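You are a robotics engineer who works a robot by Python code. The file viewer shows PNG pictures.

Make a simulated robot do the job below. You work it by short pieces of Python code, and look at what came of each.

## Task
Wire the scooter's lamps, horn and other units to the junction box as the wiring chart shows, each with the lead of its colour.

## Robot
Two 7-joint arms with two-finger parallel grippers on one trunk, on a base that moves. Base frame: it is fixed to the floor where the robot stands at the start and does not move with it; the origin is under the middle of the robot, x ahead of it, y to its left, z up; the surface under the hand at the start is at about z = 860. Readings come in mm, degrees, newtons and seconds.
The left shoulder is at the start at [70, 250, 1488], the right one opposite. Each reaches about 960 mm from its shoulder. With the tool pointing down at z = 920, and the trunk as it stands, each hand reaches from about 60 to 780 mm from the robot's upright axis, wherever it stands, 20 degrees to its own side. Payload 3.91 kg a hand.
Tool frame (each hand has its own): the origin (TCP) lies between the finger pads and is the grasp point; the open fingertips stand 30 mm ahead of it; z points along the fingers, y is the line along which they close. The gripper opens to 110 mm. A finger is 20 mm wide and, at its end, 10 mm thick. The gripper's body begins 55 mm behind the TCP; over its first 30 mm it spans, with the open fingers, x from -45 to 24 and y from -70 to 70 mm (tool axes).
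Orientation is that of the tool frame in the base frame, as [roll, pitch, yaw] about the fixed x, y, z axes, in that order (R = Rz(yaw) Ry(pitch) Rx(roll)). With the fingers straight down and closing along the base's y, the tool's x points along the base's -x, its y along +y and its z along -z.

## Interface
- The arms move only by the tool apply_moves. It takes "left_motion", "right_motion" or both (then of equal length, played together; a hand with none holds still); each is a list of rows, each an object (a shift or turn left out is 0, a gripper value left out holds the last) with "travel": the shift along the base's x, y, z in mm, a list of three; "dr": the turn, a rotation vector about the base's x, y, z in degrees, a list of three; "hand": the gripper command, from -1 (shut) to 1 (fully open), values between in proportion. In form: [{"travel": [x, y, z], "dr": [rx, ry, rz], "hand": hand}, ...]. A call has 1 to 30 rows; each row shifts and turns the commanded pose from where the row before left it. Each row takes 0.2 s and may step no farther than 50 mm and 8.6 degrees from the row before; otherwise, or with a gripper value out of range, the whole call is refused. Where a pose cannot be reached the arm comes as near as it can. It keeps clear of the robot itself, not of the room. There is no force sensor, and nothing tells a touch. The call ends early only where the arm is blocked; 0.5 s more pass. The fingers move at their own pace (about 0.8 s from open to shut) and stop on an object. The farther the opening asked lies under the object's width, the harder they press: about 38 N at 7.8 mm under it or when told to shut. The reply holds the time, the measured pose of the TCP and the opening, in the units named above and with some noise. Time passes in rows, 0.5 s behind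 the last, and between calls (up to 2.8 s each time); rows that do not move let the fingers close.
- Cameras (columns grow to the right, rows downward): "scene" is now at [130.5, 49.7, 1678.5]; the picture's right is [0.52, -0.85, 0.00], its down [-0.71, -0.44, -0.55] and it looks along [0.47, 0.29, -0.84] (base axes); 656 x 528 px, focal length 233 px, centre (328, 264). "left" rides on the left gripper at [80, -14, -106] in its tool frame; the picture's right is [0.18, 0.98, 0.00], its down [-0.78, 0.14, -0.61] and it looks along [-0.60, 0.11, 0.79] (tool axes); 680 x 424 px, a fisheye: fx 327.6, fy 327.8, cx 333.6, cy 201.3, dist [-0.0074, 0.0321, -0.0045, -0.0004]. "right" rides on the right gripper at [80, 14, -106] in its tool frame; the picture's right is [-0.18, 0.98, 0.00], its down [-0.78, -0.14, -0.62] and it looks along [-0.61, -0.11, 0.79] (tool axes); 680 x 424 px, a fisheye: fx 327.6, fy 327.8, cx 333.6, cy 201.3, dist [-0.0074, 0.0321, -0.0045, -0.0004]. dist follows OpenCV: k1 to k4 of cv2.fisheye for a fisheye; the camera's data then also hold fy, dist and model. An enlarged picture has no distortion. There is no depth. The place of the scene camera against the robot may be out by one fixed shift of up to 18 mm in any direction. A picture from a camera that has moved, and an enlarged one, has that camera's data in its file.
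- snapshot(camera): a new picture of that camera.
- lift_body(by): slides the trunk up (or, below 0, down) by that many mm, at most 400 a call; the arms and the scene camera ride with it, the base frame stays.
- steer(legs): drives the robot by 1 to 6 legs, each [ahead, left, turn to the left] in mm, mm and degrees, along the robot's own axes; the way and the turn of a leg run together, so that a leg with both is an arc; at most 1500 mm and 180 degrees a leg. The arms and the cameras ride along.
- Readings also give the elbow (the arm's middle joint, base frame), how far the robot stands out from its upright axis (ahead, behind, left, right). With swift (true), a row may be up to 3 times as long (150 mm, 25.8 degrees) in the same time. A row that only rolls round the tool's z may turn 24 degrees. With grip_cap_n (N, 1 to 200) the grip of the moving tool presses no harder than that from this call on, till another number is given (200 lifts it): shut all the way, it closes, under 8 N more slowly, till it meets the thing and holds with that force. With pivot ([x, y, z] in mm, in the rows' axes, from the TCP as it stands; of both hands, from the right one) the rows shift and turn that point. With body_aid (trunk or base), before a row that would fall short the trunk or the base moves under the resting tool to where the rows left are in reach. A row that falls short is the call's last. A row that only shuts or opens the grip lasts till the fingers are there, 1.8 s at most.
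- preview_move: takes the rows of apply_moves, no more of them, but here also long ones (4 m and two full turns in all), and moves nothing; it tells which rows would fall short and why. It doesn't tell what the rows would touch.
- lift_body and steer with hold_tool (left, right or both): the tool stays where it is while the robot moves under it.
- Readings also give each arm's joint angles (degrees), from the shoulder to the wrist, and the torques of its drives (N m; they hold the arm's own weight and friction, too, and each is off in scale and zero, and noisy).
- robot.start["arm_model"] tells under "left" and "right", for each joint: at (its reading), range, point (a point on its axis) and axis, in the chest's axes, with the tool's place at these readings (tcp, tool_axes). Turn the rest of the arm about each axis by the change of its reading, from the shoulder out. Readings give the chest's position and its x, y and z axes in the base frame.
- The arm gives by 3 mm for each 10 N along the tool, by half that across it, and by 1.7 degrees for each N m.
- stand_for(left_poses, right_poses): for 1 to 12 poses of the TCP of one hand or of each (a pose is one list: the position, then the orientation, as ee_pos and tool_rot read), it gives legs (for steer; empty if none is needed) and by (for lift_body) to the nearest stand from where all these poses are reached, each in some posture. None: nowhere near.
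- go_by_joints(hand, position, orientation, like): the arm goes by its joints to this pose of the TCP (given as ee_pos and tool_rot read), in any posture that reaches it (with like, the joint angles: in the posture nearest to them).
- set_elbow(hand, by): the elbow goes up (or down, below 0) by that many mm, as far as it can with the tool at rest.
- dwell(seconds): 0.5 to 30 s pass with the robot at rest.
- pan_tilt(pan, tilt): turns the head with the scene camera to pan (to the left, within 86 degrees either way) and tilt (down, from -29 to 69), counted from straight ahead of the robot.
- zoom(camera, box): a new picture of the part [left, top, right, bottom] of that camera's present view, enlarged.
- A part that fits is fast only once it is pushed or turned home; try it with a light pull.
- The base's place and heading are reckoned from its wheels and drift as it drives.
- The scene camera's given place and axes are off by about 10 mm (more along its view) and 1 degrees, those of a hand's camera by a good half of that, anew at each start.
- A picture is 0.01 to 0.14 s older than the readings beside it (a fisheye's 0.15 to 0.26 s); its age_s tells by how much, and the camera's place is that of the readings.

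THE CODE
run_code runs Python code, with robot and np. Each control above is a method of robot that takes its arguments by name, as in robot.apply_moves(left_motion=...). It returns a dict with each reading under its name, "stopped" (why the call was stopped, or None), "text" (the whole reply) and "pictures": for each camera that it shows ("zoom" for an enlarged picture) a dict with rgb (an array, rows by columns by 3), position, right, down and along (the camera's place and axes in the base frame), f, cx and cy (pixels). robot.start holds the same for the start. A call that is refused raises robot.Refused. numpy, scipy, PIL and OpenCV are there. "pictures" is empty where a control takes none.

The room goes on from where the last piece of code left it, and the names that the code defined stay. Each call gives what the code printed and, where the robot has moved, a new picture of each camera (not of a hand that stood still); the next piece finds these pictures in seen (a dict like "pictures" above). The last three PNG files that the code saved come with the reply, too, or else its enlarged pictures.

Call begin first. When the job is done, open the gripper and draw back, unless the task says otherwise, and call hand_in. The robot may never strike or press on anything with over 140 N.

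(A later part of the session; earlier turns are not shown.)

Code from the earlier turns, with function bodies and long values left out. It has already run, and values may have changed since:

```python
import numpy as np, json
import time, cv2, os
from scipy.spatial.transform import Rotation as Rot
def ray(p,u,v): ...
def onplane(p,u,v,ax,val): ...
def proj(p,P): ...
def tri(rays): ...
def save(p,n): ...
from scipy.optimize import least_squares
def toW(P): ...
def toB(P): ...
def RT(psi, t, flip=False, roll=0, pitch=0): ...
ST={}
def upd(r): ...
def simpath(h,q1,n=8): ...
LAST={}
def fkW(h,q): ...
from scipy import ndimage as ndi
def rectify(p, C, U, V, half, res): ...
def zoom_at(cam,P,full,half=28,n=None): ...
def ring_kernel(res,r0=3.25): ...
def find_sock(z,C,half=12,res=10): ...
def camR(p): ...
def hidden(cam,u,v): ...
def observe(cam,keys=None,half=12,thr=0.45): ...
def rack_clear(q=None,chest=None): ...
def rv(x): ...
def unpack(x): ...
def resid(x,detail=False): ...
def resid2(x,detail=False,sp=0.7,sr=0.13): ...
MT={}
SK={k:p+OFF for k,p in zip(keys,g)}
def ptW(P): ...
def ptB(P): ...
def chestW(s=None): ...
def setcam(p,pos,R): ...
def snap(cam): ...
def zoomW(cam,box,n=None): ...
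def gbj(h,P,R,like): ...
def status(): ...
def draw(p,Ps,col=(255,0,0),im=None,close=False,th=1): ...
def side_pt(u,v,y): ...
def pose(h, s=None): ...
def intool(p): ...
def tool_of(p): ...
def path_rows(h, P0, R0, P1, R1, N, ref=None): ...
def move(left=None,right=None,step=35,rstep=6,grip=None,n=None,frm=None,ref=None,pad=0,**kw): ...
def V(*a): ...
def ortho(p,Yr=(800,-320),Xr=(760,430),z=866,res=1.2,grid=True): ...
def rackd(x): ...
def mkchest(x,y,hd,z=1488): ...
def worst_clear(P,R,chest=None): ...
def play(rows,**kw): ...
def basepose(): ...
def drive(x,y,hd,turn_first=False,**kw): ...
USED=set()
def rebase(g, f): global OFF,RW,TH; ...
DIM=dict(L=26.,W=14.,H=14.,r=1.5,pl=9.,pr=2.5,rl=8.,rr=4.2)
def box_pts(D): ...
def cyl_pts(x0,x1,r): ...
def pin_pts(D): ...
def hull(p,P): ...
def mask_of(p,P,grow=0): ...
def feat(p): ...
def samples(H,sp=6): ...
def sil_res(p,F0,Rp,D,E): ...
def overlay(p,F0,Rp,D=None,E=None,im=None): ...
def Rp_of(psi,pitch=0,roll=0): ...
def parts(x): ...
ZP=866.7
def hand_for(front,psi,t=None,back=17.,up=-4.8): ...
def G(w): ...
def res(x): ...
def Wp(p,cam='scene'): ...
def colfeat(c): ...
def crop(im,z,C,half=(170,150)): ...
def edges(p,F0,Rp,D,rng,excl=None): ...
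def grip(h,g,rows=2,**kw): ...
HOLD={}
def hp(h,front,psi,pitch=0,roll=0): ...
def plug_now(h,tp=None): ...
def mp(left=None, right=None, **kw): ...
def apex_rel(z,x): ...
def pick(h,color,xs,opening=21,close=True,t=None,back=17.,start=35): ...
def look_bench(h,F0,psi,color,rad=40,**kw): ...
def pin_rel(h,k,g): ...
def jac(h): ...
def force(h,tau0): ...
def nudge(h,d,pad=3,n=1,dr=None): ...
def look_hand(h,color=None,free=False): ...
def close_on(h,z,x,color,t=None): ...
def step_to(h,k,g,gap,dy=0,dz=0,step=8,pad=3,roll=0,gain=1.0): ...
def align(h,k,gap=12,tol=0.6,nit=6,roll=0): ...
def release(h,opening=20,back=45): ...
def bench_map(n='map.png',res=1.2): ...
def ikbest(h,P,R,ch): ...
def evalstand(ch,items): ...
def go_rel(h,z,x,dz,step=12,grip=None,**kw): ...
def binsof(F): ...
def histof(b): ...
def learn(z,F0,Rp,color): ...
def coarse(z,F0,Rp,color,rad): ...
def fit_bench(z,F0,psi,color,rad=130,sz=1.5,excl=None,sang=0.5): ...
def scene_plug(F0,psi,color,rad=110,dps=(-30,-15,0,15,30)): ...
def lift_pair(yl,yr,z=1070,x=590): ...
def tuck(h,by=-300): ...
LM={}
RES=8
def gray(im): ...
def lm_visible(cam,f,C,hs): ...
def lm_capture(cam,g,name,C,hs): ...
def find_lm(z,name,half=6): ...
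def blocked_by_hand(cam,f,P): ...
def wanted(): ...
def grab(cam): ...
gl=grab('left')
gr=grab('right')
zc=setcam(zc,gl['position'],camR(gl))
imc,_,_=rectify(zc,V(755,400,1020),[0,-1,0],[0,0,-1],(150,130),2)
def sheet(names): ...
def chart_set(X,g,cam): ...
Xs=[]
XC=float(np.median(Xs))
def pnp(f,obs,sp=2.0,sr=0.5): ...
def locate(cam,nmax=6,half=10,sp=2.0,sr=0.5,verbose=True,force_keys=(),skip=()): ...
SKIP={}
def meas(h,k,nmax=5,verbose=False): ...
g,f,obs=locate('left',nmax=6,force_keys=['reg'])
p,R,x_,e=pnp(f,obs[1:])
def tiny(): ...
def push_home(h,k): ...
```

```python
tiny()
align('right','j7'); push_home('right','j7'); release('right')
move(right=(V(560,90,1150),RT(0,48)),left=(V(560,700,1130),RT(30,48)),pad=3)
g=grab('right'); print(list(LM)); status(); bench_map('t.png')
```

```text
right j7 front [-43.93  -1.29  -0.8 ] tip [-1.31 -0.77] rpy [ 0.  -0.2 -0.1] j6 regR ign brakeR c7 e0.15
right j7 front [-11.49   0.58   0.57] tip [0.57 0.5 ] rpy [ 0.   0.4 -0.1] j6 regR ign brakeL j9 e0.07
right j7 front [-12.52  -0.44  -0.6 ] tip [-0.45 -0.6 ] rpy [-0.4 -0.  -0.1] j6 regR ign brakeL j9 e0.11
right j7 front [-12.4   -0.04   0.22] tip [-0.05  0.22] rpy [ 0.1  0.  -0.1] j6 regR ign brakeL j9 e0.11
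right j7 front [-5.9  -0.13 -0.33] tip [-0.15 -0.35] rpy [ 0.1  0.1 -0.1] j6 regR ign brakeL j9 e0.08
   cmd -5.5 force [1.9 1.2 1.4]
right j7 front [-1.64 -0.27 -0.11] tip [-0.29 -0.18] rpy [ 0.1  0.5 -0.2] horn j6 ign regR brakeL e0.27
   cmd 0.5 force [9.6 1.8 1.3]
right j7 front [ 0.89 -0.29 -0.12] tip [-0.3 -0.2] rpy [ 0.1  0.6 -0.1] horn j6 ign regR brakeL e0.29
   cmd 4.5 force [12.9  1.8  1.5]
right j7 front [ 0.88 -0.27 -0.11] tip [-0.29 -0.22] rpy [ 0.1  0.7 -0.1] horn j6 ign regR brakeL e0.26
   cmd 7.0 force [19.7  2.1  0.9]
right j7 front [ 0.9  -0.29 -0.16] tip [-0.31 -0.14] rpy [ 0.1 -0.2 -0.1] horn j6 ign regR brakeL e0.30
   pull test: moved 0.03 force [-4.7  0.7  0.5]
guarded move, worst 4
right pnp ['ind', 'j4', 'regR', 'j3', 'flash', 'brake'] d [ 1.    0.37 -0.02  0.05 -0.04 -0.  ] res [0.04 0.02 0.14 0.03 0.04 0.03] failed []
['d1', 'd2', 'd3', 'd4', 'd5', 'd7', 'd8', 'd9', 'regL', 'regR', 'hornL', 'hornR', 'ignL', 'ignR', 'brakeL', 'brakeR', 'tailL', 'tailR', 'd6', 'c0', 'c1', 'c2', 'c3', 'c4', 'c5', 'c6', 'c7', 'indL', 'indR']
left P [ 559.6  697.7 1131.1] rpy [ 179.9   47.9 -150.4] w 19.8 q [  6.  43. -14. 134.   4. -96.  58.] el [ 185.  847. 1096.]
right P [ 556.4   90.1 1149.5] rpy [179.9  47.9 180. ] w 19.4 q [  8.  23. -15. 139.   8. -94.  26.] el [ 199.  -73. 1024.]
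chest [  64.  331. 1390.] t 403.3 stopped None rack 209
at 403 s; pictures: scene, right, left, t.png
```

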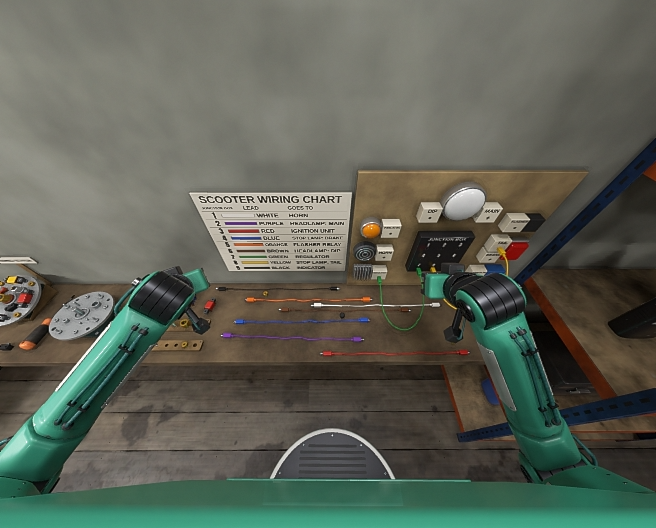

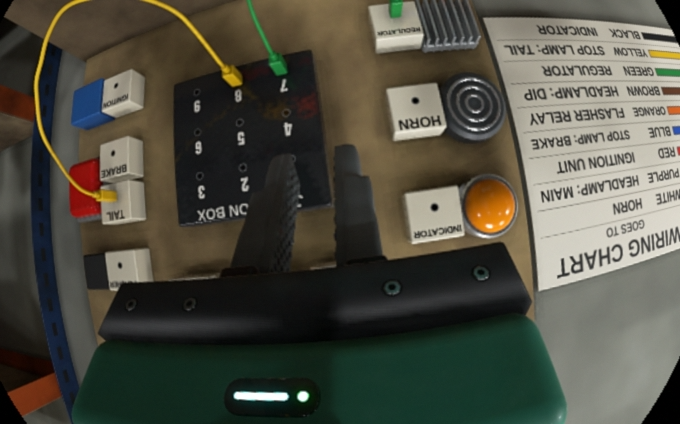

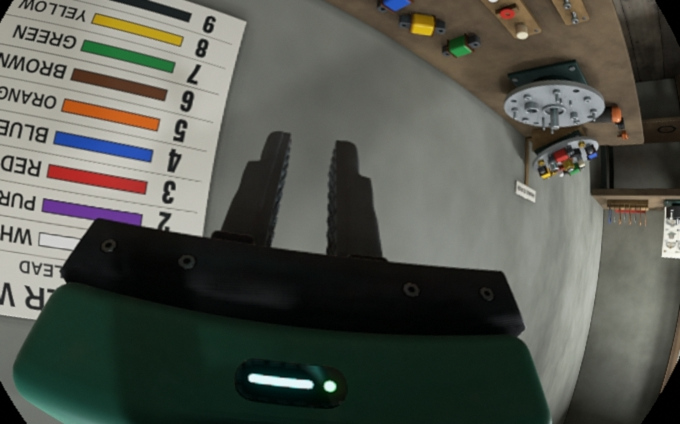

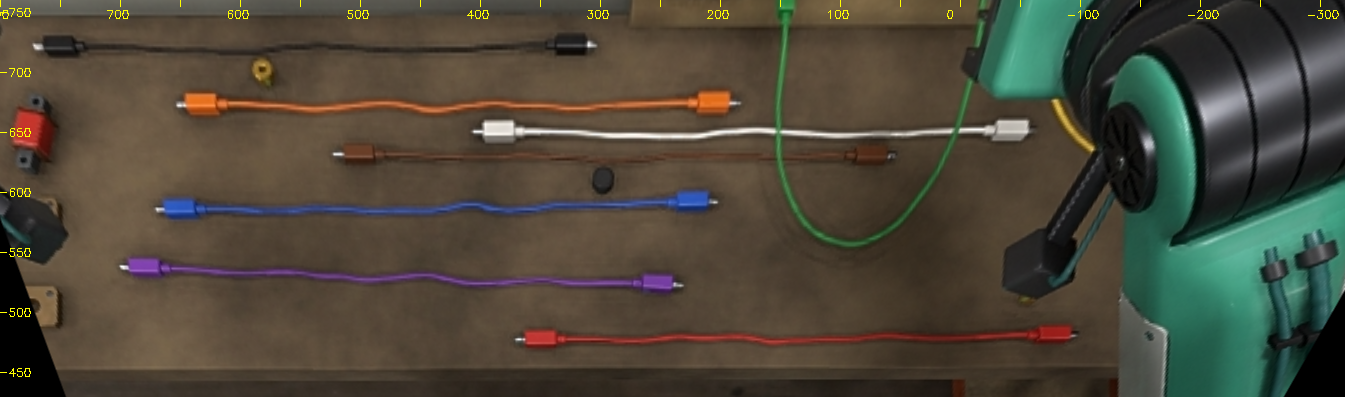

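```python
tiny()
xl,im=scene_plug((586,660,ZP),90,'blue'); xr,im=scene_plug((593,210,ZP),-90,'blue')
move(right=hand_for(V(xr[0],xr[1]+10,ZP+170),-60),rstep=7); tuck('right',-150)
move(right=hand_for(V(xr[0],xr[1],ZP+110),xr[3]),rstep=7); status()
pick('right','blue',xr,opening=19)
```

```text
scene blue [590.1 661.4 866.7  90. ] score 0.82
scene blue [596.4 210.9 866.7 -90. ] score 0.81
guarded move, worst 5
left P [ 559.4  697.9 1129.3] rpy [-180.    48.  -150.5] w 19.8 q [  6.  43. -14. 134.   4. -96.  58.] el [ 183.  846. 1096.]
right P [ 581.6  241.9 1064.4] rpy [-179.3   48.3  122.9] w 19.4 q [  15.   -9.  -37.  104.  -52. -115.   69.] el [ 250.  154. 1015.]
chest [  66.  331. 1389.] t 412.3 stopped None rack 374
Traceback (most recent call last):
  File "code44", line 25, in look_bench
    x,E,qual=fit_bench(z,F0,psi,color,rad=rad,**kw); LAST['qual']=qual; LAST['z']=z
             ~~~~~~~~~^^^^^^^^^^^^^^^^^^^^^^^^^^^^^
  File "code58", line 30, in fit_bench
    c=F0+Rp@V(-13,0,0); sh,sc=coarse(z,F0,Rp,color,rad if it==0 else 30); uv=proj(z,c)[0]+sh
                              ~~~~~~^^^^^^^^^^^^^^^^^^^^^^^^^^^^^^^^^^^^
  File "code58", line 12, in coarse
    B=box_pts(DIM)@Rp.T+F0; F=feat(z)
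                              ~~~~^^^
  File "code36", line 20, in feat
    if 'F' not in p:
       ^^^^^^^^^^^^
TypeError: argument of type 'NoneType' is not iterable
at 413 s; pictures: scene, right, t.png
```

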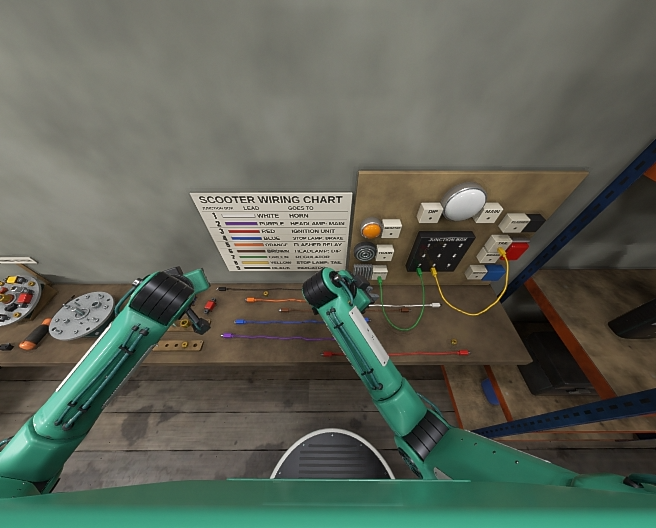

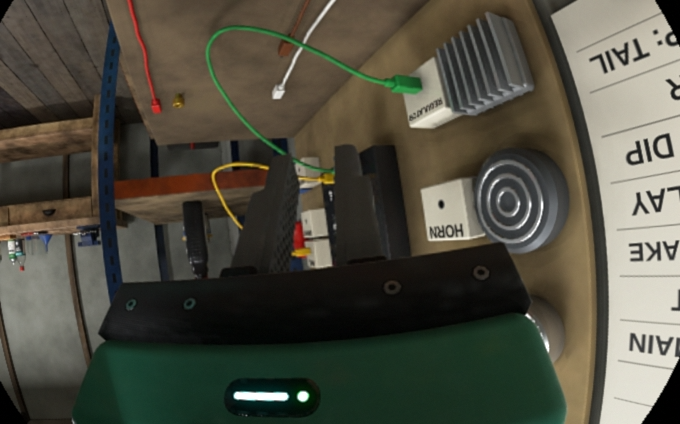

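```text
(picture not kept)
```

```python
print(LAST['r']['text']); print({k:v for k,v in LAST['r'].items() if k not in('pictures','text') and not k.startswith(('left_','right_'))}); status()
```

```text
time: 413.0
left_ee_pos: [441.3, 790.0, 1126.9]
left_tool_rot: [-180.0, 48.0, -141.2]
left_gripper_width: 19.8
left_joint angles: [5.5, 42.7, -13.9, 134.5, 4.3, -96.4, 58.2]
left_joint torques: [9.56, 11.61, 8.29, 2.64, -0.88, 0.23, -0.23]
left_elbow: [42.3, 871.1, 1095.9]
right_ee_pos: [538.7, 336.3, 1048.5]
right_tool_rot: [179.8, 48.1, 128.6]
right_gripper_width: 19.4
right_joint angles: [15.4, -8.9, -36.6, 101.3, -51.7, -115.0, 73.1]
right_joint torques: [13.04, -8.84, -0.89, 7.53, -0.88, 0.09, -0.15]
right_elbow: [222.5, 196.2, 1013.9]
right hand out of reach, approached as far as the arm can: row 1 (row 1: the arm would meet the robot's body; short by 10.0 mm and 2.0 degrees)
right joints allow a turn about the tool's z of: [0.0, -240.0]
trunk travel left (down, up): [-825.0, 115.0]
robot x, y, heading: [7.8, 343.7, 9.1]
stands out: [561.0, 290.0, 604.0, 316.0]
chest position: [11.0, 345.0, 1389.9]
chest axes: [[0.9876, 0.1568, -0.0027], [-0.1568, 0.9876, -0.0016], [0.0024, 0.002, 1.0]]
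head pan, tilt: [-0.1, 50.1]
{'stopped': None, 'time': 413.0, 'right hand out of reach, approached as far as the arm can': "row 1 (row 1: the arm would meet the robot's body; short by 10.0 mm and 2.0 degrees)", "right joints allow a turn about the tool's z of": [0.0, -240.0], 'trunk travel left (down, up)': [-825.0, 115.0], 'robot x, y, heading': [7.8, 343.7, 9.1], 'stands out': [561.0, 290.0, 604.0, 316.0], 'chest position': [11.0, 345.0, 1389.9], 'chest axes': [[0.9876, 0.1568, -0.0027], [-0.1568, 0.9876, -0.0016], [0.0024, 0.002, 1.0]], 'head pan, tilt': [-0.1, 50.1]}
left P [ 559.5  698.  1129.1] rpy [-180.    48.  -150.5] w 19.8 q [  6.  43. -14. 134.   4. -96.  58.] el [ 183.  846. 1096.]
right P [ 583.2  242.3 1051.1] rpy [179.8  48.1 119.3] w 19.4 q [  15.   -9.  -37.  101.  -52. -115.   73.] el [ 251.  151. 1014.]
chest [  67.  332. 1390.] t 413.0 stopped None rack 375
at 413 s; pictures: none, as the robot has not moved
```

```python
def play(rows,**kw):
    N=len(next(iter(rows.values()))); chunk=30
    if 'right' in rows:
        P,R=pose('right'); wc=worst_clear(P,R)
        for r_ in rows['right']:
            P=P+toW(r_.get('travel',[0,0,0])); R=rv(toW(r_.get('dr',[0,0,0])))@R; wc=min(wc,worst_clear(P,R))
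        if wc<10: chunk=1
    for i in range(0,N,chunk):
        if chunk==1 and rack_clear()<90:
            upd(robot.set_elbow(hand='right',by=-120)); print('tucked; rack %.0f'%rack_clear())
            if rack_clear()<55: raise RuntimeError('right arm too near the rack')
        r=robot.apply_moves(**{h+'_motion':rows[h][i:i+chunk] for h in rows},**kw); upd(r); LAST['r']=r
        if r['stopped']: raise RuntimeError('STOPPED '+str(r['stopped']))
        short=[k+': '+str(v) for k,v in r.items() if 'out of reach' in k]
        if short: raise RuntimeError('SHORT '+' | '.join(short))
    return r
tiny()
drive(64,470,0,hold_tool='right'); status()
move(right=hand_for(V(xr[0],xr[1],ZP+110),xr[3]),rstep=7); status()
pick('right','blue',xr,opening=19)
```

```text
base (array([ 64.22, 467.83]), np.float64(-0.12966413359292872)) None
left P [ 561.2  836.9 1130.4] rpy [-180.    48.  -150.5] w 19.8 q [  6.  43. -14. 134.   4. -96.  58.] el [ 184.  984. 1098.]
right P [ 581.9  240.5 1050.5] rpy [180.   48.2 119.4] w 19.4 q [  11.    4.  -26.  113.  -43. -110.   66.] el [ 229.  199. 1002.]
chest [  67.  470. 1391.] t 416.4 stopped None rack 472
left P [ 561.5  836.5 1130.3] rpy [-180.    48.  -150.6] w 19.8 q [  5.  43. -14. 134.   4. -96.  58.] el [ 184.  984. 1098.]
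right P [ 596.9  242.  1000.1] rpy [179.8  48.   89.8] w 19.4 q [  15.   -9.  -15.   94.  -56. -115.   84.] el [ 255.  282. 1016.]
chest [  67.  470. 1391.] t 417.9 stopped None rack 507
right blue plug [595.8 208.4 866.7 -88.7  -1.2  -0.6] q [99.    0.56  0.7 ] apex [-21.4   2.7  31.1] dyaw -1.3
right blue plug [596.2 208.8 867.  -89.6  -0.4  -0.1] q [90.    0.52  0.73] apex [-16.5  -1.2   8.1] dyaw 0.6
right blue plug [595.7 209.3 866.8 -89.5   0.1   0.1] q [75.    0.34  0.89] apex [-15.5   0.5  -1.5] dyaw 0.1
right blue plug [596.2 208.8 867.  -89.2  -0.1   0.3] q [63.    0.49  0.76] apex [-18.8   0.1  -4.4] dyaw -0.2
right blue plug [595.6 207.5 866.5 -89.    0.1   0.1] q [60.    0.18  0.88] apex [-19.2   0.   -4.4] dyaw -0.4
right blue plug [595.4 207.4 866.  -88.9   0.1   0. ] q [62.    0.12  0.87] apex [-18.7  -0.1  -4.2] dyaw 0.3
right blue plug [595.3 205.1 866.9 -88.9   0.1   0.1] q [64.    0.14  0.86] apex [-18.2  -0.   -4.1] dyaw 0.2
right blue in hand: front [17.55 -1.31  3.93] y/p/r [ 0.1  0.1 -0. ] q 23 0.11 1.0 w 10.6
at 426 s; pictures: scene, right, left, t.png, pick_right.png
```

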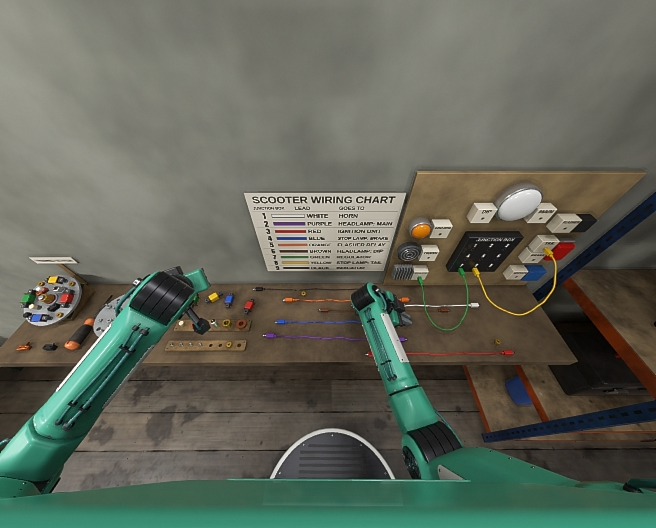

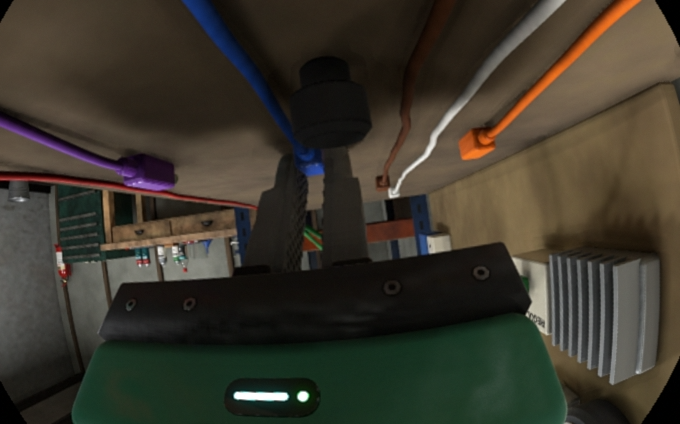

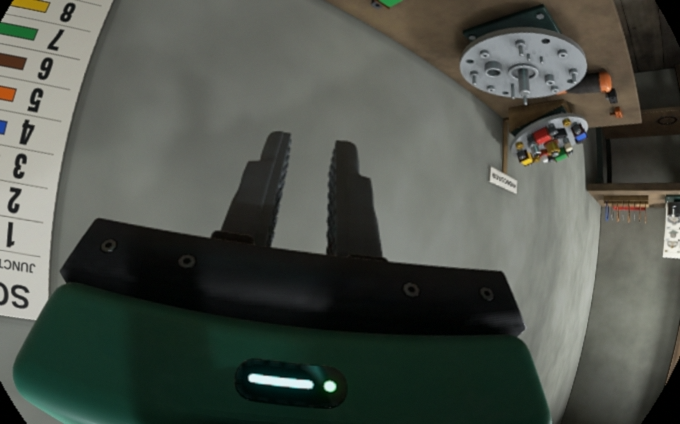

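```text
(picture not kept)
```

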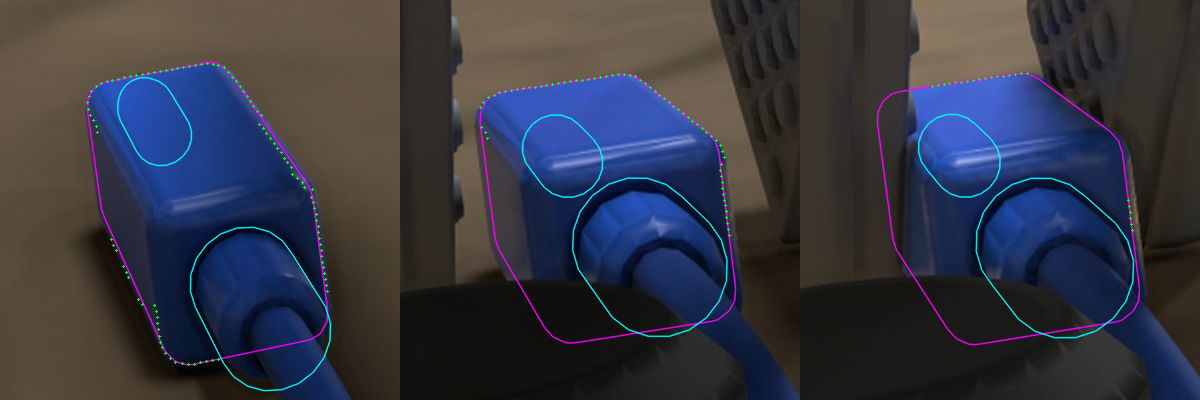

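```python
def refit_free(h,ycen):
    H=HOLD[h]; f=snap(h); z=intool(zoom_at(h,H['F']+H['R']@V(-13,0,0),intool(f),half=44)); Rn=RT(0,H['t']).T
    o=MT[h]['tf']; d=H['F']-o; out=[]
    for s0 in(0.96,0.98,1.0):
        x=np.r_[o+d*s0,0,0,0]
        for rng in(10,7,5,4,3):
            E=edges(z,x[:3],Rn@Rp_of(*x[3:]),DIM,rng)
            s=least_squares(lambda x:np.r_[sil_res(z,x[:3],Rn@Rp_of(*x[3:]),DIM,E)*0.5,(x[1]-ycen)/0.08,x[3]/0.3,x[4]/1.0,x[5]/0.5],x,loss='soft_l1',f_scale=1,x_scale='jac'); x=s.x
        print(Rn.T@(x[:3]-V(10,0,30)),x[3:],len(E[0]),s.cost); out.append((s.cost/len(E[0]),x,E))
    _,x,E=min(out,key=lambda a:a[0])
    return x,crop(overlay(z,x[:3],Rn@Rp_of(*x[3:]),E=E),z,x[:3]+Rn@V(-13,0,0),(200,200))
nudge('right',[-2,2,22],n=3)
x_,im=refit_free('right',-0.58); save(im,'t.png')
```

```text
[11.95 -0.61  4.9 ] [-0.11  0.21  0.03] 52 4.914916826498661
[12.04 -0.61  4.89] [-0.06  0.21  0.01] 52 4.5261205432553435
[12.18 -0.6   4.87] [0.03 0.15 0.07] 51 5.041772038048686
at 428 s; pictures: scene, right, t.png
```

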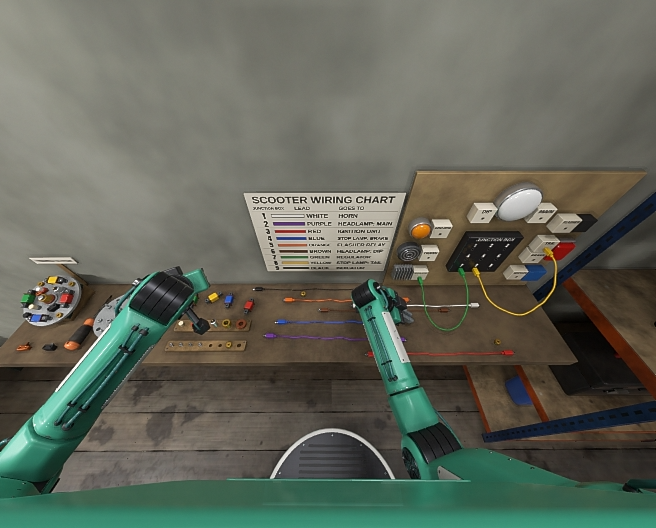

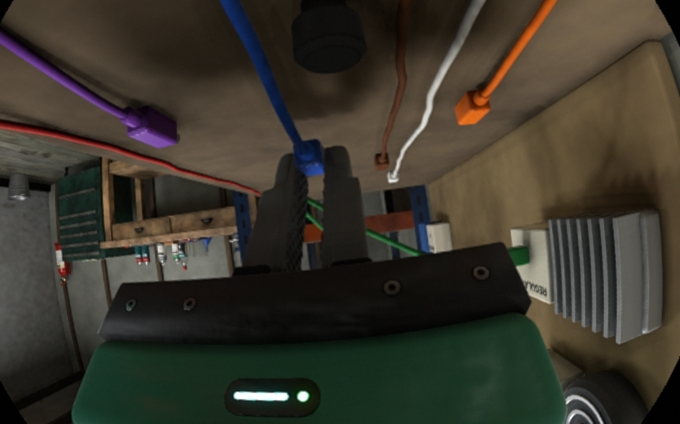

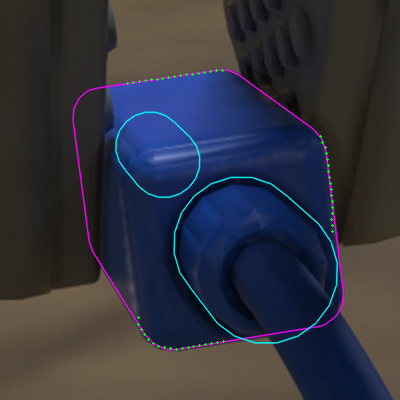

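```python
tiny()
Rn=RT(0,48).T; HOLD['right'].update(F=x_[:3],R=Rn)
mp(right=((577,212,ZP+10),-90),step=8); mp(right=((577,212,ZP+0.8),-90),step=4,pad=2)
F,a=plug_now('right'); grip('right',G(19),rows=2); nudge('right',[0,3,25],n=2)
pick('right','blue',V(F[0],F[1],ZP,-90),opening=19)
```

```text
right blue plug [576.5 210.  865.  -90.3  -1.   -0.1] q [96.    0.41  0.82] apex [-21.3  -0.6  29. ] dyaw 0.2
right blue plug [576.4 211.1 867.3 -90.7  -0.   -0.1] q [92.    0.28  0.84] apex [-16.2  -0.3   9.3] dyaw 0.6
right blue plug [576.6 210.2 867.  -90.5  -0.2   0.2] q [85.    0.32  0.84] apex [-17.6   0.3  -2.3] dyaw -0.1
right blue plug [577.1 210.7 866.6 -90.5  -0.3  -0. ] q [84.    0.25  0.85] apex [-17.2   0.3  -4.6] dyaw -0.3
right blue in hand: front [16.53 -0.72  4.95] y/p/r [ 0.1 -0.4  0.6] q 43 0.37 0.86 w 10.6
at 437 s; pictures: scene, right, t.png, pick_right.png
```

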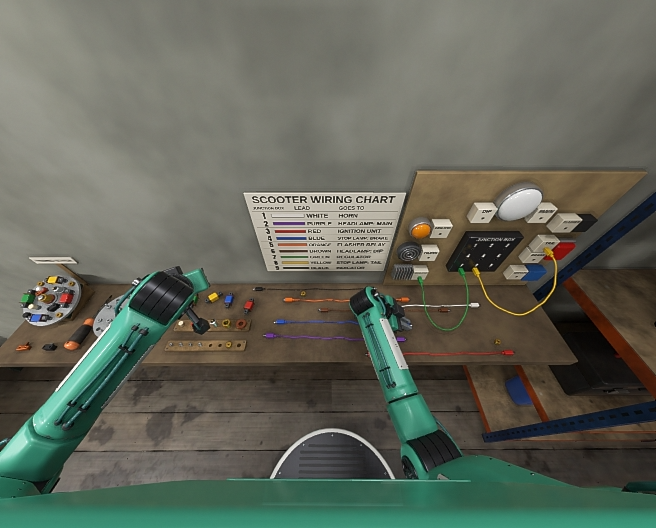

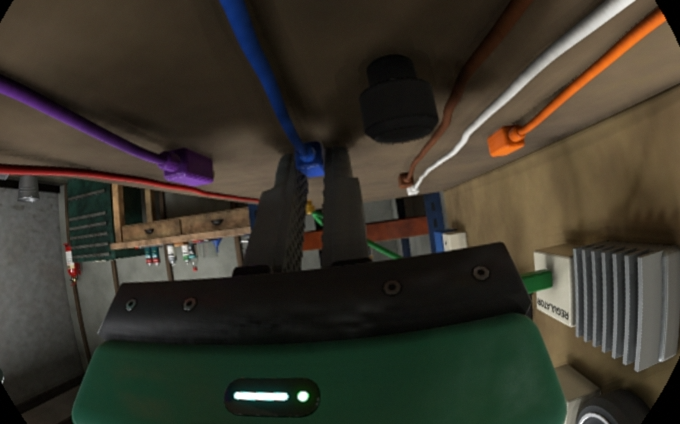

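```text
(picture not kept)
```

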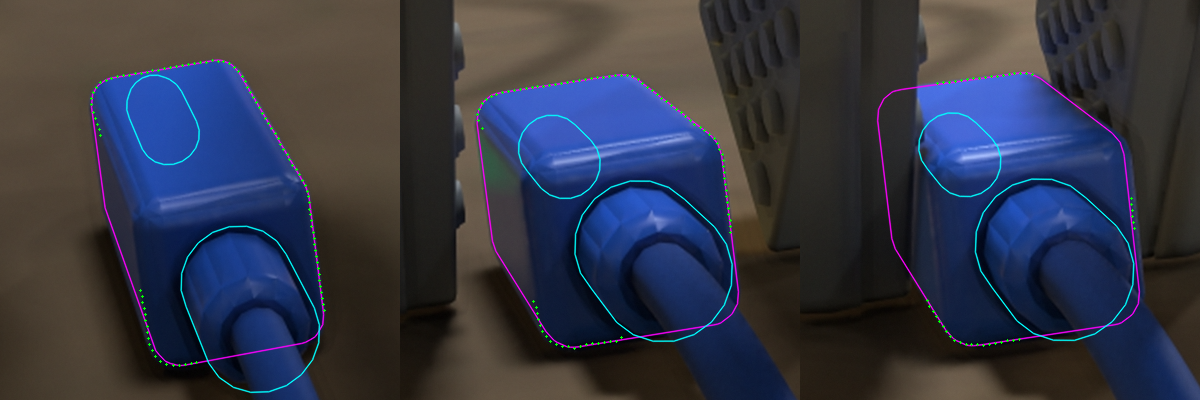

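```python
tiny()
def adopt(h,x_):
    Rn=RT(0,HOLD[h]['t']).T; HOLD[h].update(F=x_[:3].copy(),F0=x_[:3].copy(),R=Rn@Rp_of(*x_[3:]),ang=x_[3:].copy())
mp(right=((577,216,ZP+35),-90),step=12)
mp(right=((600,232,ZP+62),-50),step=15)
x_,im=refit_free('right',-0.55); adopt('right',x_); save(im,'t.png')
xl,im=scene_plug(xl[:3],90,'blue')
move(left=hand_for(V(xl[0],xl[1]+40,ZP+170),70),rstep=7)
move(left=hand_for(V(xl[0],xl[1]+10,ZP+90),xl[3]),rstep=7); status()
pick('left','blue',xl,opening=20)
```

```text
[14.23 -0.6   5.23] [-0.04  0.33 -0.01] 47 5.678303981516183
[14.1  -0.63  5.27] [-0.13  0.31  0.05] 46 6.044451226856269
[14.21 -0.62  5.24] [-0.07  0.31  0.01] 46 6.350493083166514
scene blue [591.1 656.4 866.7  90. ] score 0.81
Traceback (most recent call last):
  File "code73", line 10, in <module>
    move(left=hand_for(V(xl[0],xl[1]+10,ZP+90),xl[3]),rstep=7); status()
    ~~~~^^^^^^^^^^^^^^^^^^^^^^^^^^^^^^^^^^^^^^^^^^^^^^^^^^^^^^
  File "code31", line 33, in move
    return play(rows,**kw)
  File "code70", line 16, in play
    if short: raise RuntimeError('SHORT '+' | '.join(short))
              ^^^^^^^^^^^^^^^^^^^^^^^^^^^^^^^^^^^^^^^^^^^^^^
RuntimeError: SHORT left hand out of reach, approached as far as the arm can: row 2 (row 2: the arm would meet the robot's body; short by 6.0 mm and 1.0 degrees)
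at 444 s; pictures: scene, right, left, t.png
```

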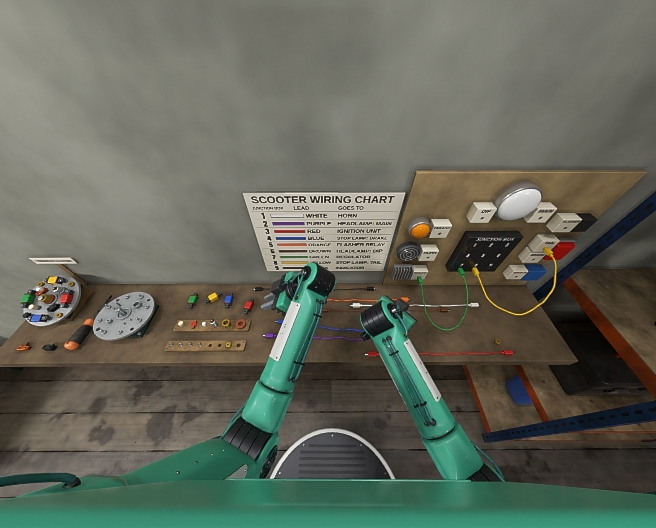

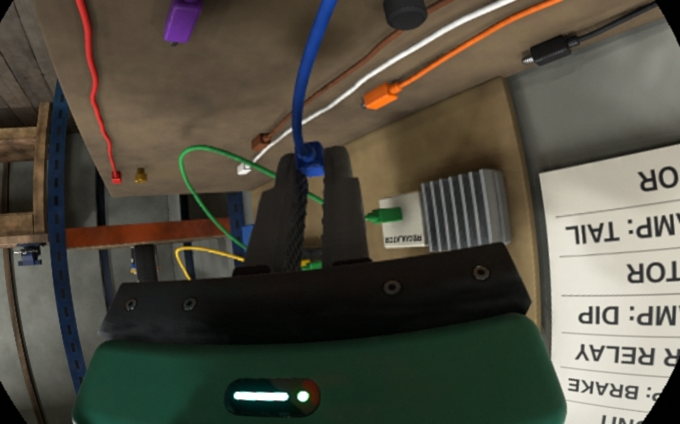

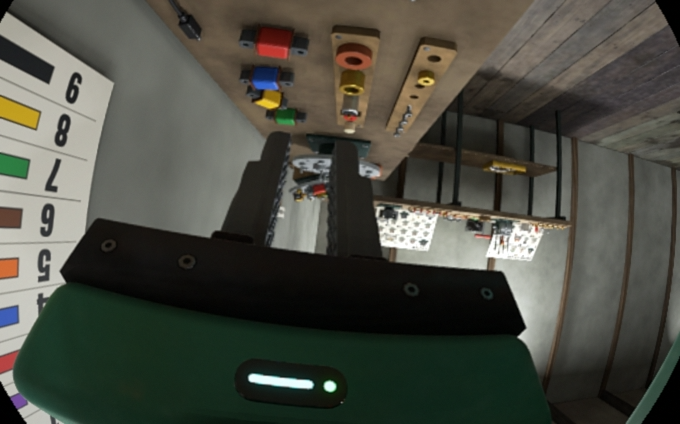

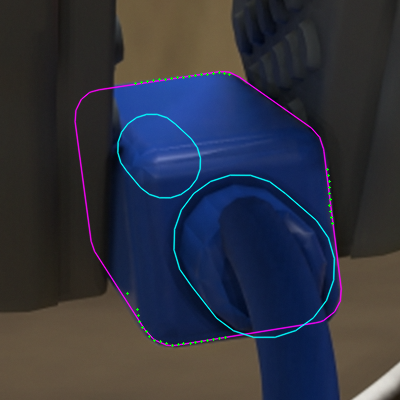

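```python
tiny(); status()
mp(right=((577,216,ZP+30),-90),step=15)
mp(right=((577,213,ZP+8),-90),step=8); mp(right=((577,213,ZP+0.6),-90),step=4,pad=2)
grip('right',G(17),rows=2); nudge('right',[0,3.0,0.3]); grip('right',-1,rows=3)
Rn=RT(0,48).T; HOLD['right'].update(F=V(10,0,30)+Rn@V(17.2,-0.5,5.2),R=Rn); HOLD['right'].pop('F0'); HOLD['right'].pop('ang')
mp(right=((577,216,ZP+35),-90),step=12)
mp(right=((600,232,ZP+62),-50),step=15)
ims=[look_hand('right',free=True)]; x_,im=refit_free('right',-0.52); ims.append(im); save(np.hstack(ims),'t.png')
def preview(h,*targets,step=30,rstep=7):
    P0,R0=pose(h); rows=[]
    for P,R in targets:
        N=max(1,int(np.ceil(np.linalg.norm(P-P0)/step)),int(np.ceil(np.degrees(Rot.from_matrix(R@R0.T).magnitude())/rstep)))
        rows+=path_rows(h,P0,R0,P,R,N); P0,R0=P,R
    return robot.preview_move(**{h+'_motion':rows[:30]})['text']
xl,im=scene_plug(xl[:3],90,'blue')
print(preview('left',hand_for(V(xl[0],xl[1]+10,ZP+50),70),hand_for(V(xl[0],xl[1],ZP+35),90),hand_for(V(xl[0],xl[1],ZP),90)))
```

```text
left P [ 586.   647.1 1012.1] rpy [-179.9   47.9  -97.8] w 19.8 q [  13.   -9.  -22.   98.  -57. -115.   81.] el [ 244.  645. 1010.]
right P [578.8 256.1 951.3] rpy [-178.9   47.5  130.9] w 10.6 q [  2.   3. -25. 106. -42. -92.  68.] el [167. 203. 992.]
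chest [  66.  467. 1390.] t 443.6 stopped None rack 484
right blue in hand: front [17.22 -0.73  5.16] y/p/r [-0.   0.1  0.1] q 37 0.18 0.89 w 10.8
[17.14 -0.57  5.16] [ 0.26  0.27 -0.08] 37 3.545077892478431
[17.9  -0.71  5.06] [ 0.16 -0.04 -0.23] 35 4.460635110389168
[17.15 -0.73  5.17] [-0.04  0.11 -0.03] 37 5.723485335965378
scene blue [591.3 660.5 866.7  90. ] score 0.56
left hand would fall short: row 6 (row 6: the arm would meet the robot's body; short by 7.0 mm and 7.0 degrees; another posture of the arm reaches the last pose; with body_aid the robot looks for a place from which the rows are in reach)
at 454 s; pictures: scene, t.png
```

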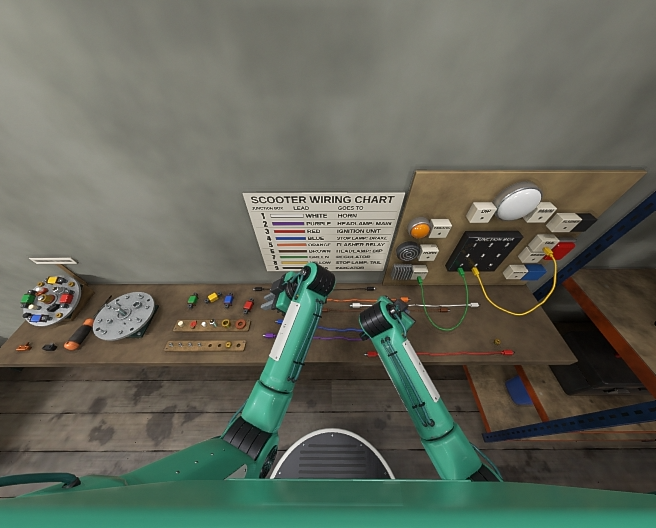

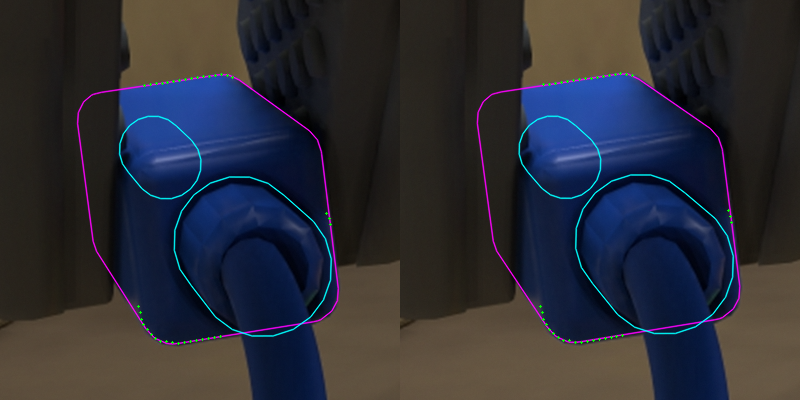

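```python
tiny(); adopt('right',x_)
drive(60,370,0,hold_tool='both'); status()
xl,im=scene_plug(xl[:3],90,'blue')
print(preview('left',hand_for(V(xl[0],xl[1]+10,ZP+70),85),hand_for(V(xl[0],xl[1],ZP+35),90),hand_for(V(xl[0],xl[1],ZP),90)))
move(left=hand_for(V(xl[0],xl[1]+10,ZP+70),85),rstep=7)
pick('left','blue',xl,opening=20,back=17.5)
```

```text
base (array([ 55.68, 369.61]), np.float64(-0.329664133592928)) None
left P [ 586.7  647.9 1011.8] rpy [-179.9   47.8  -97.9] w 19.8 q [  12.   -2.  -14.  103.  -50. -111.   76.] el [ 232.  603. 1001.]
right P [579.  258.2 950.5] rpy [-180.    48.1  129.6] w 10.8 q [  6.  -6. -32.  98. -50. -94.  73.] el [182. 177. 997.]
chest [  63.  371. 1390.] t 456.6 stopped None rack 413
scene blue [540.8 687.4 866.7 117.4] score 0.00
every row is in reach
Traceback (most recent call last):
  File "code75", line 7, in <module>
    pick('left','blue',xl,opening=20,back=17.5)
    ~~~~^^^^^^^^^^^^^^^^^^^^^^^^^^^^^^^^^^^^^^^
  File "code44", line 7, in pick
    P,R=hand_for(V(xs[0],xs[1],ZP+start),xs[3],**kw); move(**{h:(P,R)},step=25,grip={h:G(opening)},pad=1)
                                                      ~~~~^^^^^^^^^^^^^^^^^^^^^^^^^^^^^^^^^^^^^^^^^^^^^^^
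  File "code31", line 33, in move
    return play(rows,**kw)
  File "code70", line 16, in play
    if short: raise RuntimeError('SHORT '+' | '.join(short))
              ^^^^^^^^^^^^^^^^^^^^^^^^^^^^^^^^^^^^^^^^^^^^^^
RuntimeError: SHORT left hand out of reach, approached as far as the arm can: row 6 (row 6: the arm would meet the robot's body; short by 6.0 mm and 5.0 degrees)
at 460 s; pictures: scene, left, t.png
```

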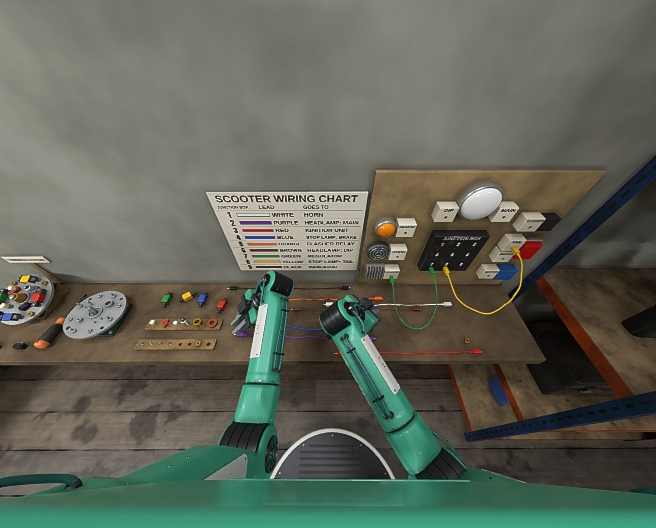

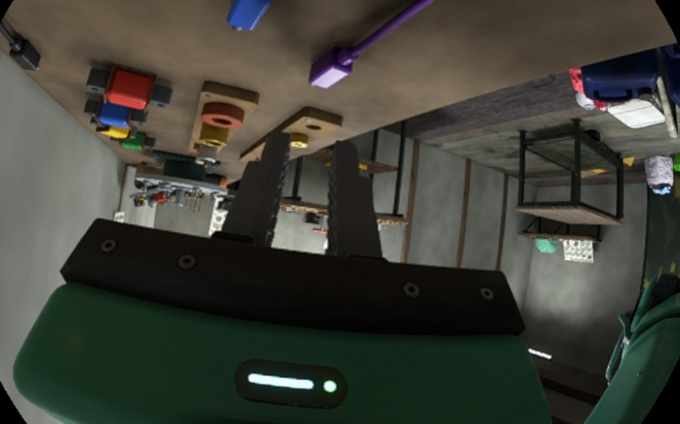

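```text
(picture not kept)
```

```python
tiny()
_sp=scene_plug
def scene_plug(F0,psi,color,**kw):
    x,im=_sp(F0,psi,color,**kw)
    return x,im
def scene_plug(F0,psi,color,rad=110,dps=(-30,-15,0,15,30),thr=0.35):
    f=snap('scene'); c=V(*F0)-V(4.5,0,0)+Rp_of(psi)@V(-13,0,0); u,v=proj(f,c)[0]
    z=zoomW('scene',[u-36,v-30,u+36,v+30]); best=None
    for dp in dps:
        F1=c-Rp_of(psi+dp)@V(-13,0,0); sh,sc=coarse(z,F1,Rp_of(psi+dp),color,rad)
        if best is None or sc>best[0]: best=(sc,dp,sh)
    sc,dp,sh=best
    if sc<thr: save(z,'t.png'); raise RuntimeError('plug not seen by the scene camera, score %.2f'%sc)
    c=onplane(z,*(proj(z,c)[0]+sh),2,c[2]); x=np.r_[c-Rp_of(psi+dp)@V(-13,0,0),psi+dp]
    for rng in(6,4,3,3):
        E=edges(z,x[:3],Rp_of(x[3]),DIM,rng); z0=x[2]; xa=x.copy()
        x=xa+least_squares(lambda d:np.r_[sil_res(z,(xa+d)[:3],Rp_of(xa[3]+d[3]),DIM,E),d[2]*20],np.zeros(4),loss='cauchy',f_scale=1,diff_step=None,x_scale='jac').x
    x[0]+=4.5
    print('scene',color,np.round(x,1),'score %.2f'%sc)
    return x,crop(overlay(z,x[:3]-V(4.5,0,0),Rp_of(x[3])),z,x[:3],(110,110))[::-1,::-1]
move(left=hand_for(V(591,665,ZP+55),90),rstep=7)
pick('left','blue',V(591,660,ZP,90),opening=20,back=17.5)
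```

```text
left blue plug [593.8 684.4 848.4  80.5  -9.1   0.1] q [107.     1.33   0.44] apex [-40.4  -4.3  47.4] dyaw 9.7
Traceback (most recent call last):
  File "code76", line 23, in <module>
    pick('left','blue',V(591,660,ZP,90),opening=20,back=17.5)
    ~~~~^^^^^^^^^^^^^^^^^^^^^^^^^^^^^^^^^^^^^^^^^^^^^^^^^^^^^
  File "code44", line 11, in pick
    if q[0]<35 or q[2]<0.6 or abs(x[2]-ZP)>5: raise RuntimeError('poor fit')
                                              ^^^^^^^^^^^^^^^^^^^^^^^^^^^^^^
RuntimeError: poor fit
at 462 s; pictures: scene, left, t.png, pick_left.png
```

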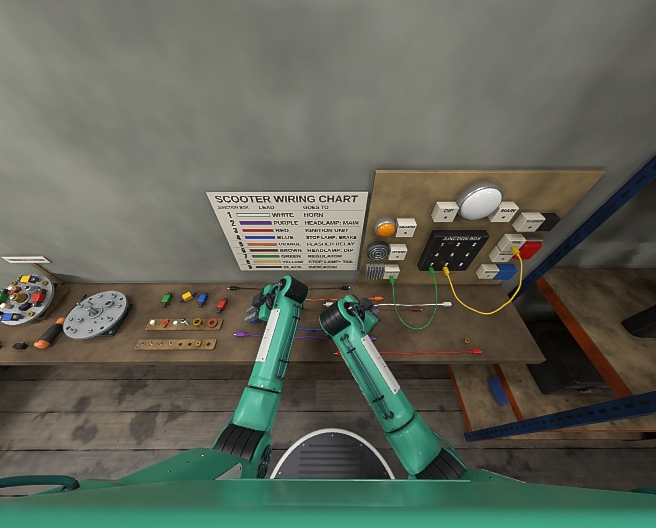

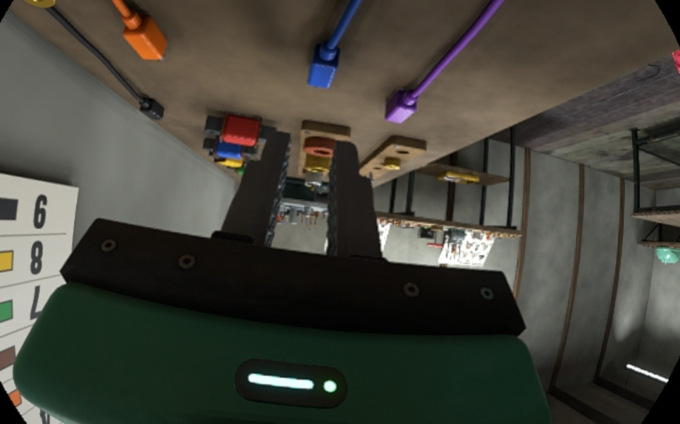

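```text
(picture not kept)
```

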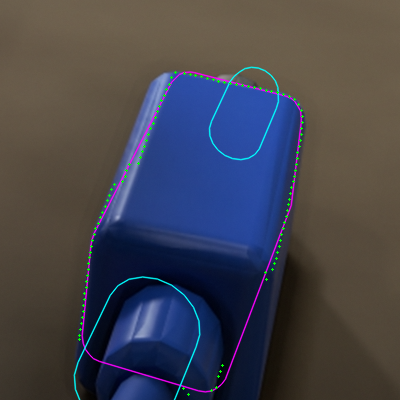

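```python
def visible_samples(p,F0,Rp,D,sp=6):
    B=box_pts(D)@Rp.T+F0; q,n=samples(hull(p,B),sp)
    ex=mask_of(p,cyl_pts(-D['L'],-D['L']-D['rl']-3,D['rr'])@Rp.T+F0,4)
    if (p['position']-F0)@Rp[:,0]>-40: ex|=mask_of(p,pin_pts(D)@Rp.T+F0,4)
    Hh,Ww=ex.shape; ok=(q[:,0]>5)&(q[:,0]<Ww-5)&(q[:,1]>5)&(q[:,1]<Hh-5); q,n=q[ok],n[ok]
    ok=ex[q[:,1].astype(int),q[:,0].astype(int)]==0; q,n=q[ok],n[ok]
    if p['cam'] in MT and len(q):
        tP,tR=tool_of(p); wd=ST[p['cam']+'_gripper_width']/2; keep=np.ones(len(q),bool)
        for qq in(q-n*3,q+n*3):
            d=np.c_[(qq[:,0]-p['cx'])/p['f'],(qq[:,1]-p['cy'])/p['f'],np.ones(len(q))]@camR(p).T; d/=np.linalg.norm(d,axis=1)[:,None]
            dist=np.linalg.norm(F0-p['position']); t=np.arange(dist-70,dist+5,0.5); X=p['position']+d[:,None,:]*t[None,:,None]
            b=np.abs((X-F0)@Rp-V(-D['L']/2,0,0))-(V(D['L'],D['W'],D['H'])/2-D['r']); sd=np.linalg.norm(np.maximum(b,0),axis=2)
            j=(sd<sd.min(1,keepdims=True)+0.05).argmax(1); Y=(X-tP)@tR
            fing=(np.abs(Y[...,0])<10.6)&(Y[...,2]<30.6)&(np.abs(Y[...,1])>max(wd,5.6)-0.3)&(np.abs(Y[...,1])<wd+11)
            keep&=~(fing&(np.arange(len(t))[None]<=j[:,None])).any(1)
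        q,n=q[keep],n[keep]
    return q,n
def profiles(p,q,n,rng):
    if 'Lg' not in p: p['Lg']=np.sqrt(cv2.GaussianBlur(p['rgb'].astype(np.float32),(0,0),0.6)+8).astype(np.float32)
    t=np.arange(-rng-8,rng+8.01,0.5); tg=np.stack([-n[:,1],n[:,0]],1); pr=0
    for o in(-2,0,2):
        X=q[:,None,:]+o*tg[:,None,:]+t[None,:,None]*n[:,None,:]-0.5
        pr=pr+cv2.remap(p['Lg'],X[...,0].astype(np.float32),X[...,1].astype(np.float32),cv2.INTER_LINEAR,borderMode=cv2.BORDER_REPLICATE)/3
    g=np.linalg.norm(ndi.gaussian_filter1d(pr,1.4,axis=1,order=1),axis=2)*2
    sharp=np.maximum(g-0.8*ndi.uniform_filter1d(g,25,axis=1),0)
    return t[16:-16],g[:,16:-16],sharp[:,16:-16]
def edges2(p,F0,Rp,D,rng):
    q,n=visible_samples(p,F0,Rp,D); t,g,sh=profiles(p,q,n,rng+3)
    j=(sh*np.exp(-0.5*(t/rng)**2)*(np.abs(t)<=rng)).argmax(1); w=sh[np.arange(len(q)),j]
    W=g**2*(np.abs(t[None]-t[j][:,None])<=1.6)+1e-12; off=(W*t).sum(1)/W.sum(1); ok=w>0.02
    return (q+off[:,None]*n)[ok],n[ok],np.clip(w[ok]/0.12,0.25,1)
RNG=np.random.default_rng(0)
def outline_search(p,posef,x,basis,prior=None,N=60000,rng=45):
    # basis: rows of parameter steps (1 sigma); picks the pose whose outline lies best on sharp edges
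    F0,Rp=posef(x); q,n=visible_samples(p,F0,Rp,DIM); t,g,sh=profiles(p,q,n,rng); S=np.tanh(sh/0.07)
    E=(q,n,np.ones(len(q))); r0=sil_res(p,F0,Rp,DIM,E); J=np.array([(sil_res(p,*posef(x+b*0.3),DIM,E)-sil_res(p,*posef(x-b*0.3),DIM,E))/0.6 for b in basis])
    ar=np.arange(len(q))[None]; Z=RNG.normal(size=(N,len(basis))); Z[0]=0
    for blur,keep,sg in((3,300,0.2),(2,100,0.08),(1.2,30,0.03),(1,1,0)):
        Sb=ndi.gaussian_filter1d(ndi.maximum_filter1d(S,int(blur*2)+1,axis=1),blur*1.4,axis=1)
        i=np.clip(np.round((r0+Z@J-t[0])*2).astype(int),0,len(t)-1); sc=Sb[ar,i].mean(1)-0.008*(Z**2).sum(1)
        top=np.argsort(-sc)[:keep]; best=Z[top[0]].copy(); bs=sc[top[0]]
        if sg: Z=np.repeat(Z[top],15000//keep,0); Z=Z+RNG.normal(size=Z.shape)*sg; Z[0]=best
    return x+best@np.array(basis),bs
def refine(p,posef,x,prior,rngs=(4,3,2.5)):
    for rng in rngs:
        E=edges2(p,*posef(x),DIM,rng); n=len(E[0]); xa=x.copy()
        def loss(zz):
            c=0.5**2; r=np.vstack([zz,np.ones_like(zz),np.zeros_like(zz)]); t=1+zz[:n]/c
            r[0,:n]=c*np.log(t); r[1,:n]=1/t; r[2,:n]=-1/(c*t*t); return r
        s=least_squares(lambda d:np.r_[sil_res(p,*posef(xa+d*0.1),DIM,E)*0.5,prior(xa+d*0.1)],np.zeros(len(x)),loss=loss); x=xa+s.x*0.1
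    rr=np.abs(s.fun[:n])*2/E[2]; nv_=len(visible_samples(p,*posef(x),DIM)[0])
    return x,E,(n,float(np.median(rr)),float((rr<1.3).sum()/max(nv_,1)))
def los_basis(p,F,px,depth):
    d=F-p['position']; L=np.linalg.norm(d); d/=L; e1=np.cross(d,p['down']); e1/=np.linalg.norm(e1); e2=np.cross(d,e1); s=px*L/p['f']
    return [np.r_[e1*s,0,0,0],np.r_[e2*s,0,0,0],np.r_[d*depth,0,0,0]]
def fit_bench(z,F0,psi,color,rad=130,sz=1.5,sang=0.4):
    Rp=Rp_of(psi); F0=np.array(F0,float); Fin=F0.copy(); first=rad>100; posef=lambda x:(x[:3],Rp_of(*x[3:]))
    for it in range((2 if first else 1) if rad else 0):
        c=F0+Rp@V(-13,0,0); sh,sc=coarse(z,F0,Rp,color,rad if it==0 else 30); uv=proj(z,c)[0]+sh
        if first: F0=F0+onplane(z,*uv,2,c[2])-c
        else: o,d=ray(z,*uv); F0=F0+o+d*np.linalg.norm(c-o)-c
    x=np.r_[F0,psi,0,0]
    for it in range(2):
        sy=(4.0 if first else 0.6)/(1+2*it); Rp=Rp_of(x[3]); c=x[:3]+Rp@V(-13,0,0)
        basis=los_basis(z,c,10/(1+it),(4.0 if first else 2.0)/(1+it))+[np.r_[Rp@V(0,13*np.radians(sy),0),sy,0,0]]
        x,bs=outline_search(z,posef,x,basis)
    sxy=50 if first else 2.0
    x,E,qual=refine(z,posef,x,lambda x:np.r_[(x[:3]-Fin)/V(sxy,sxy,sz),(x[3]-psi)/(10 if first else 1),x[4:]/sang])
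    if not first and np.linalg.norm(x[:3]-Fin)>6.5: qual=(0,9,0)
    if qual[0]>70 and qual[2]>0.7 and apex_rel(z,x)[2]>7: learn(z,x[:3],Rp_of(*x[3:]),color)
    return x,E,qual
def look_hand(h,color=None,free=False):
    H=HOLD[h]; color=color or H['color']; f=snap(h); F0,Rp=H['F'],H['R']
    z=intool(zoom_at(h,F0+Rp@V(-13,0,0),intool(f),half=44)); Rn=RT(0,H['t']).T; posef=lambda x:(x[:3],Rn@Rp_of(*x[3:]))
    if 'F0' not in H: H['F0']=F0.copy()
    x=np.r_[F0,H.get('ang',np.zeros(3))]; yc=dict(left=0.06,right=-0.52)[h]
    basis=[np.r_[Rn@V(0,0.15,0),0,0,0],np.r_[Rn@V(0,0,1.5 if free else 0.5),0,0,0],np.r_[Rn@V(0.5,0,0),0,0,0],np.r_[Rn@V(0,0,-13*np.radians(1)),0,1,0]]
    x,bs=outline_search(z,posef,x,basis,N=20000)
    x,E,q=refine(z,posef,x,lambda x:np.r_[(Rn.T@(x[:3]-H['F0']))[[0,2]]/V(0.6,2),(x[1]-yc)/0.12,x[3]/0.4,x[4]/2,x[5]/0.6])
    Rp=Rn@Rp_of(*x[3:]); H.update(F=x[:3],R=Rp,ang=x[3:],color=color,q=q)
    print(h,color,'in hand: front',Rn.T@(x[:3]-V(10,0,30)),'y/p/r',np.round(x[3:],1),'q',np.round(q,2),'w',ST[h+'_gripper_width'])
    return crop(overlay(z,x[:3],Rp,E=E),z,x[:3]+Rp@V(-13,0,0),(200,200))
t0=time.time()
x,z,im=look_bench('left',V(591,660,ZP),90,'blue',rad=130); print(time.time()-t0)
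save(np.hstack([im,look_hand('right')]),'t.png')
```

```text
left blue plug [593.  654.6 860.9  87.1   0.2  -0.1] q [139.     0.17   0.98] apex [-10.8   1.1  34.8] dyaw 3.1
3.987696886062622
right blue in hand: front [16.75 -0.58  5.23] y/p/r [0.3 0.  0.1] q [41.    0.21  1.  ] w 10.8
at 462 s; pictures: t.png
```

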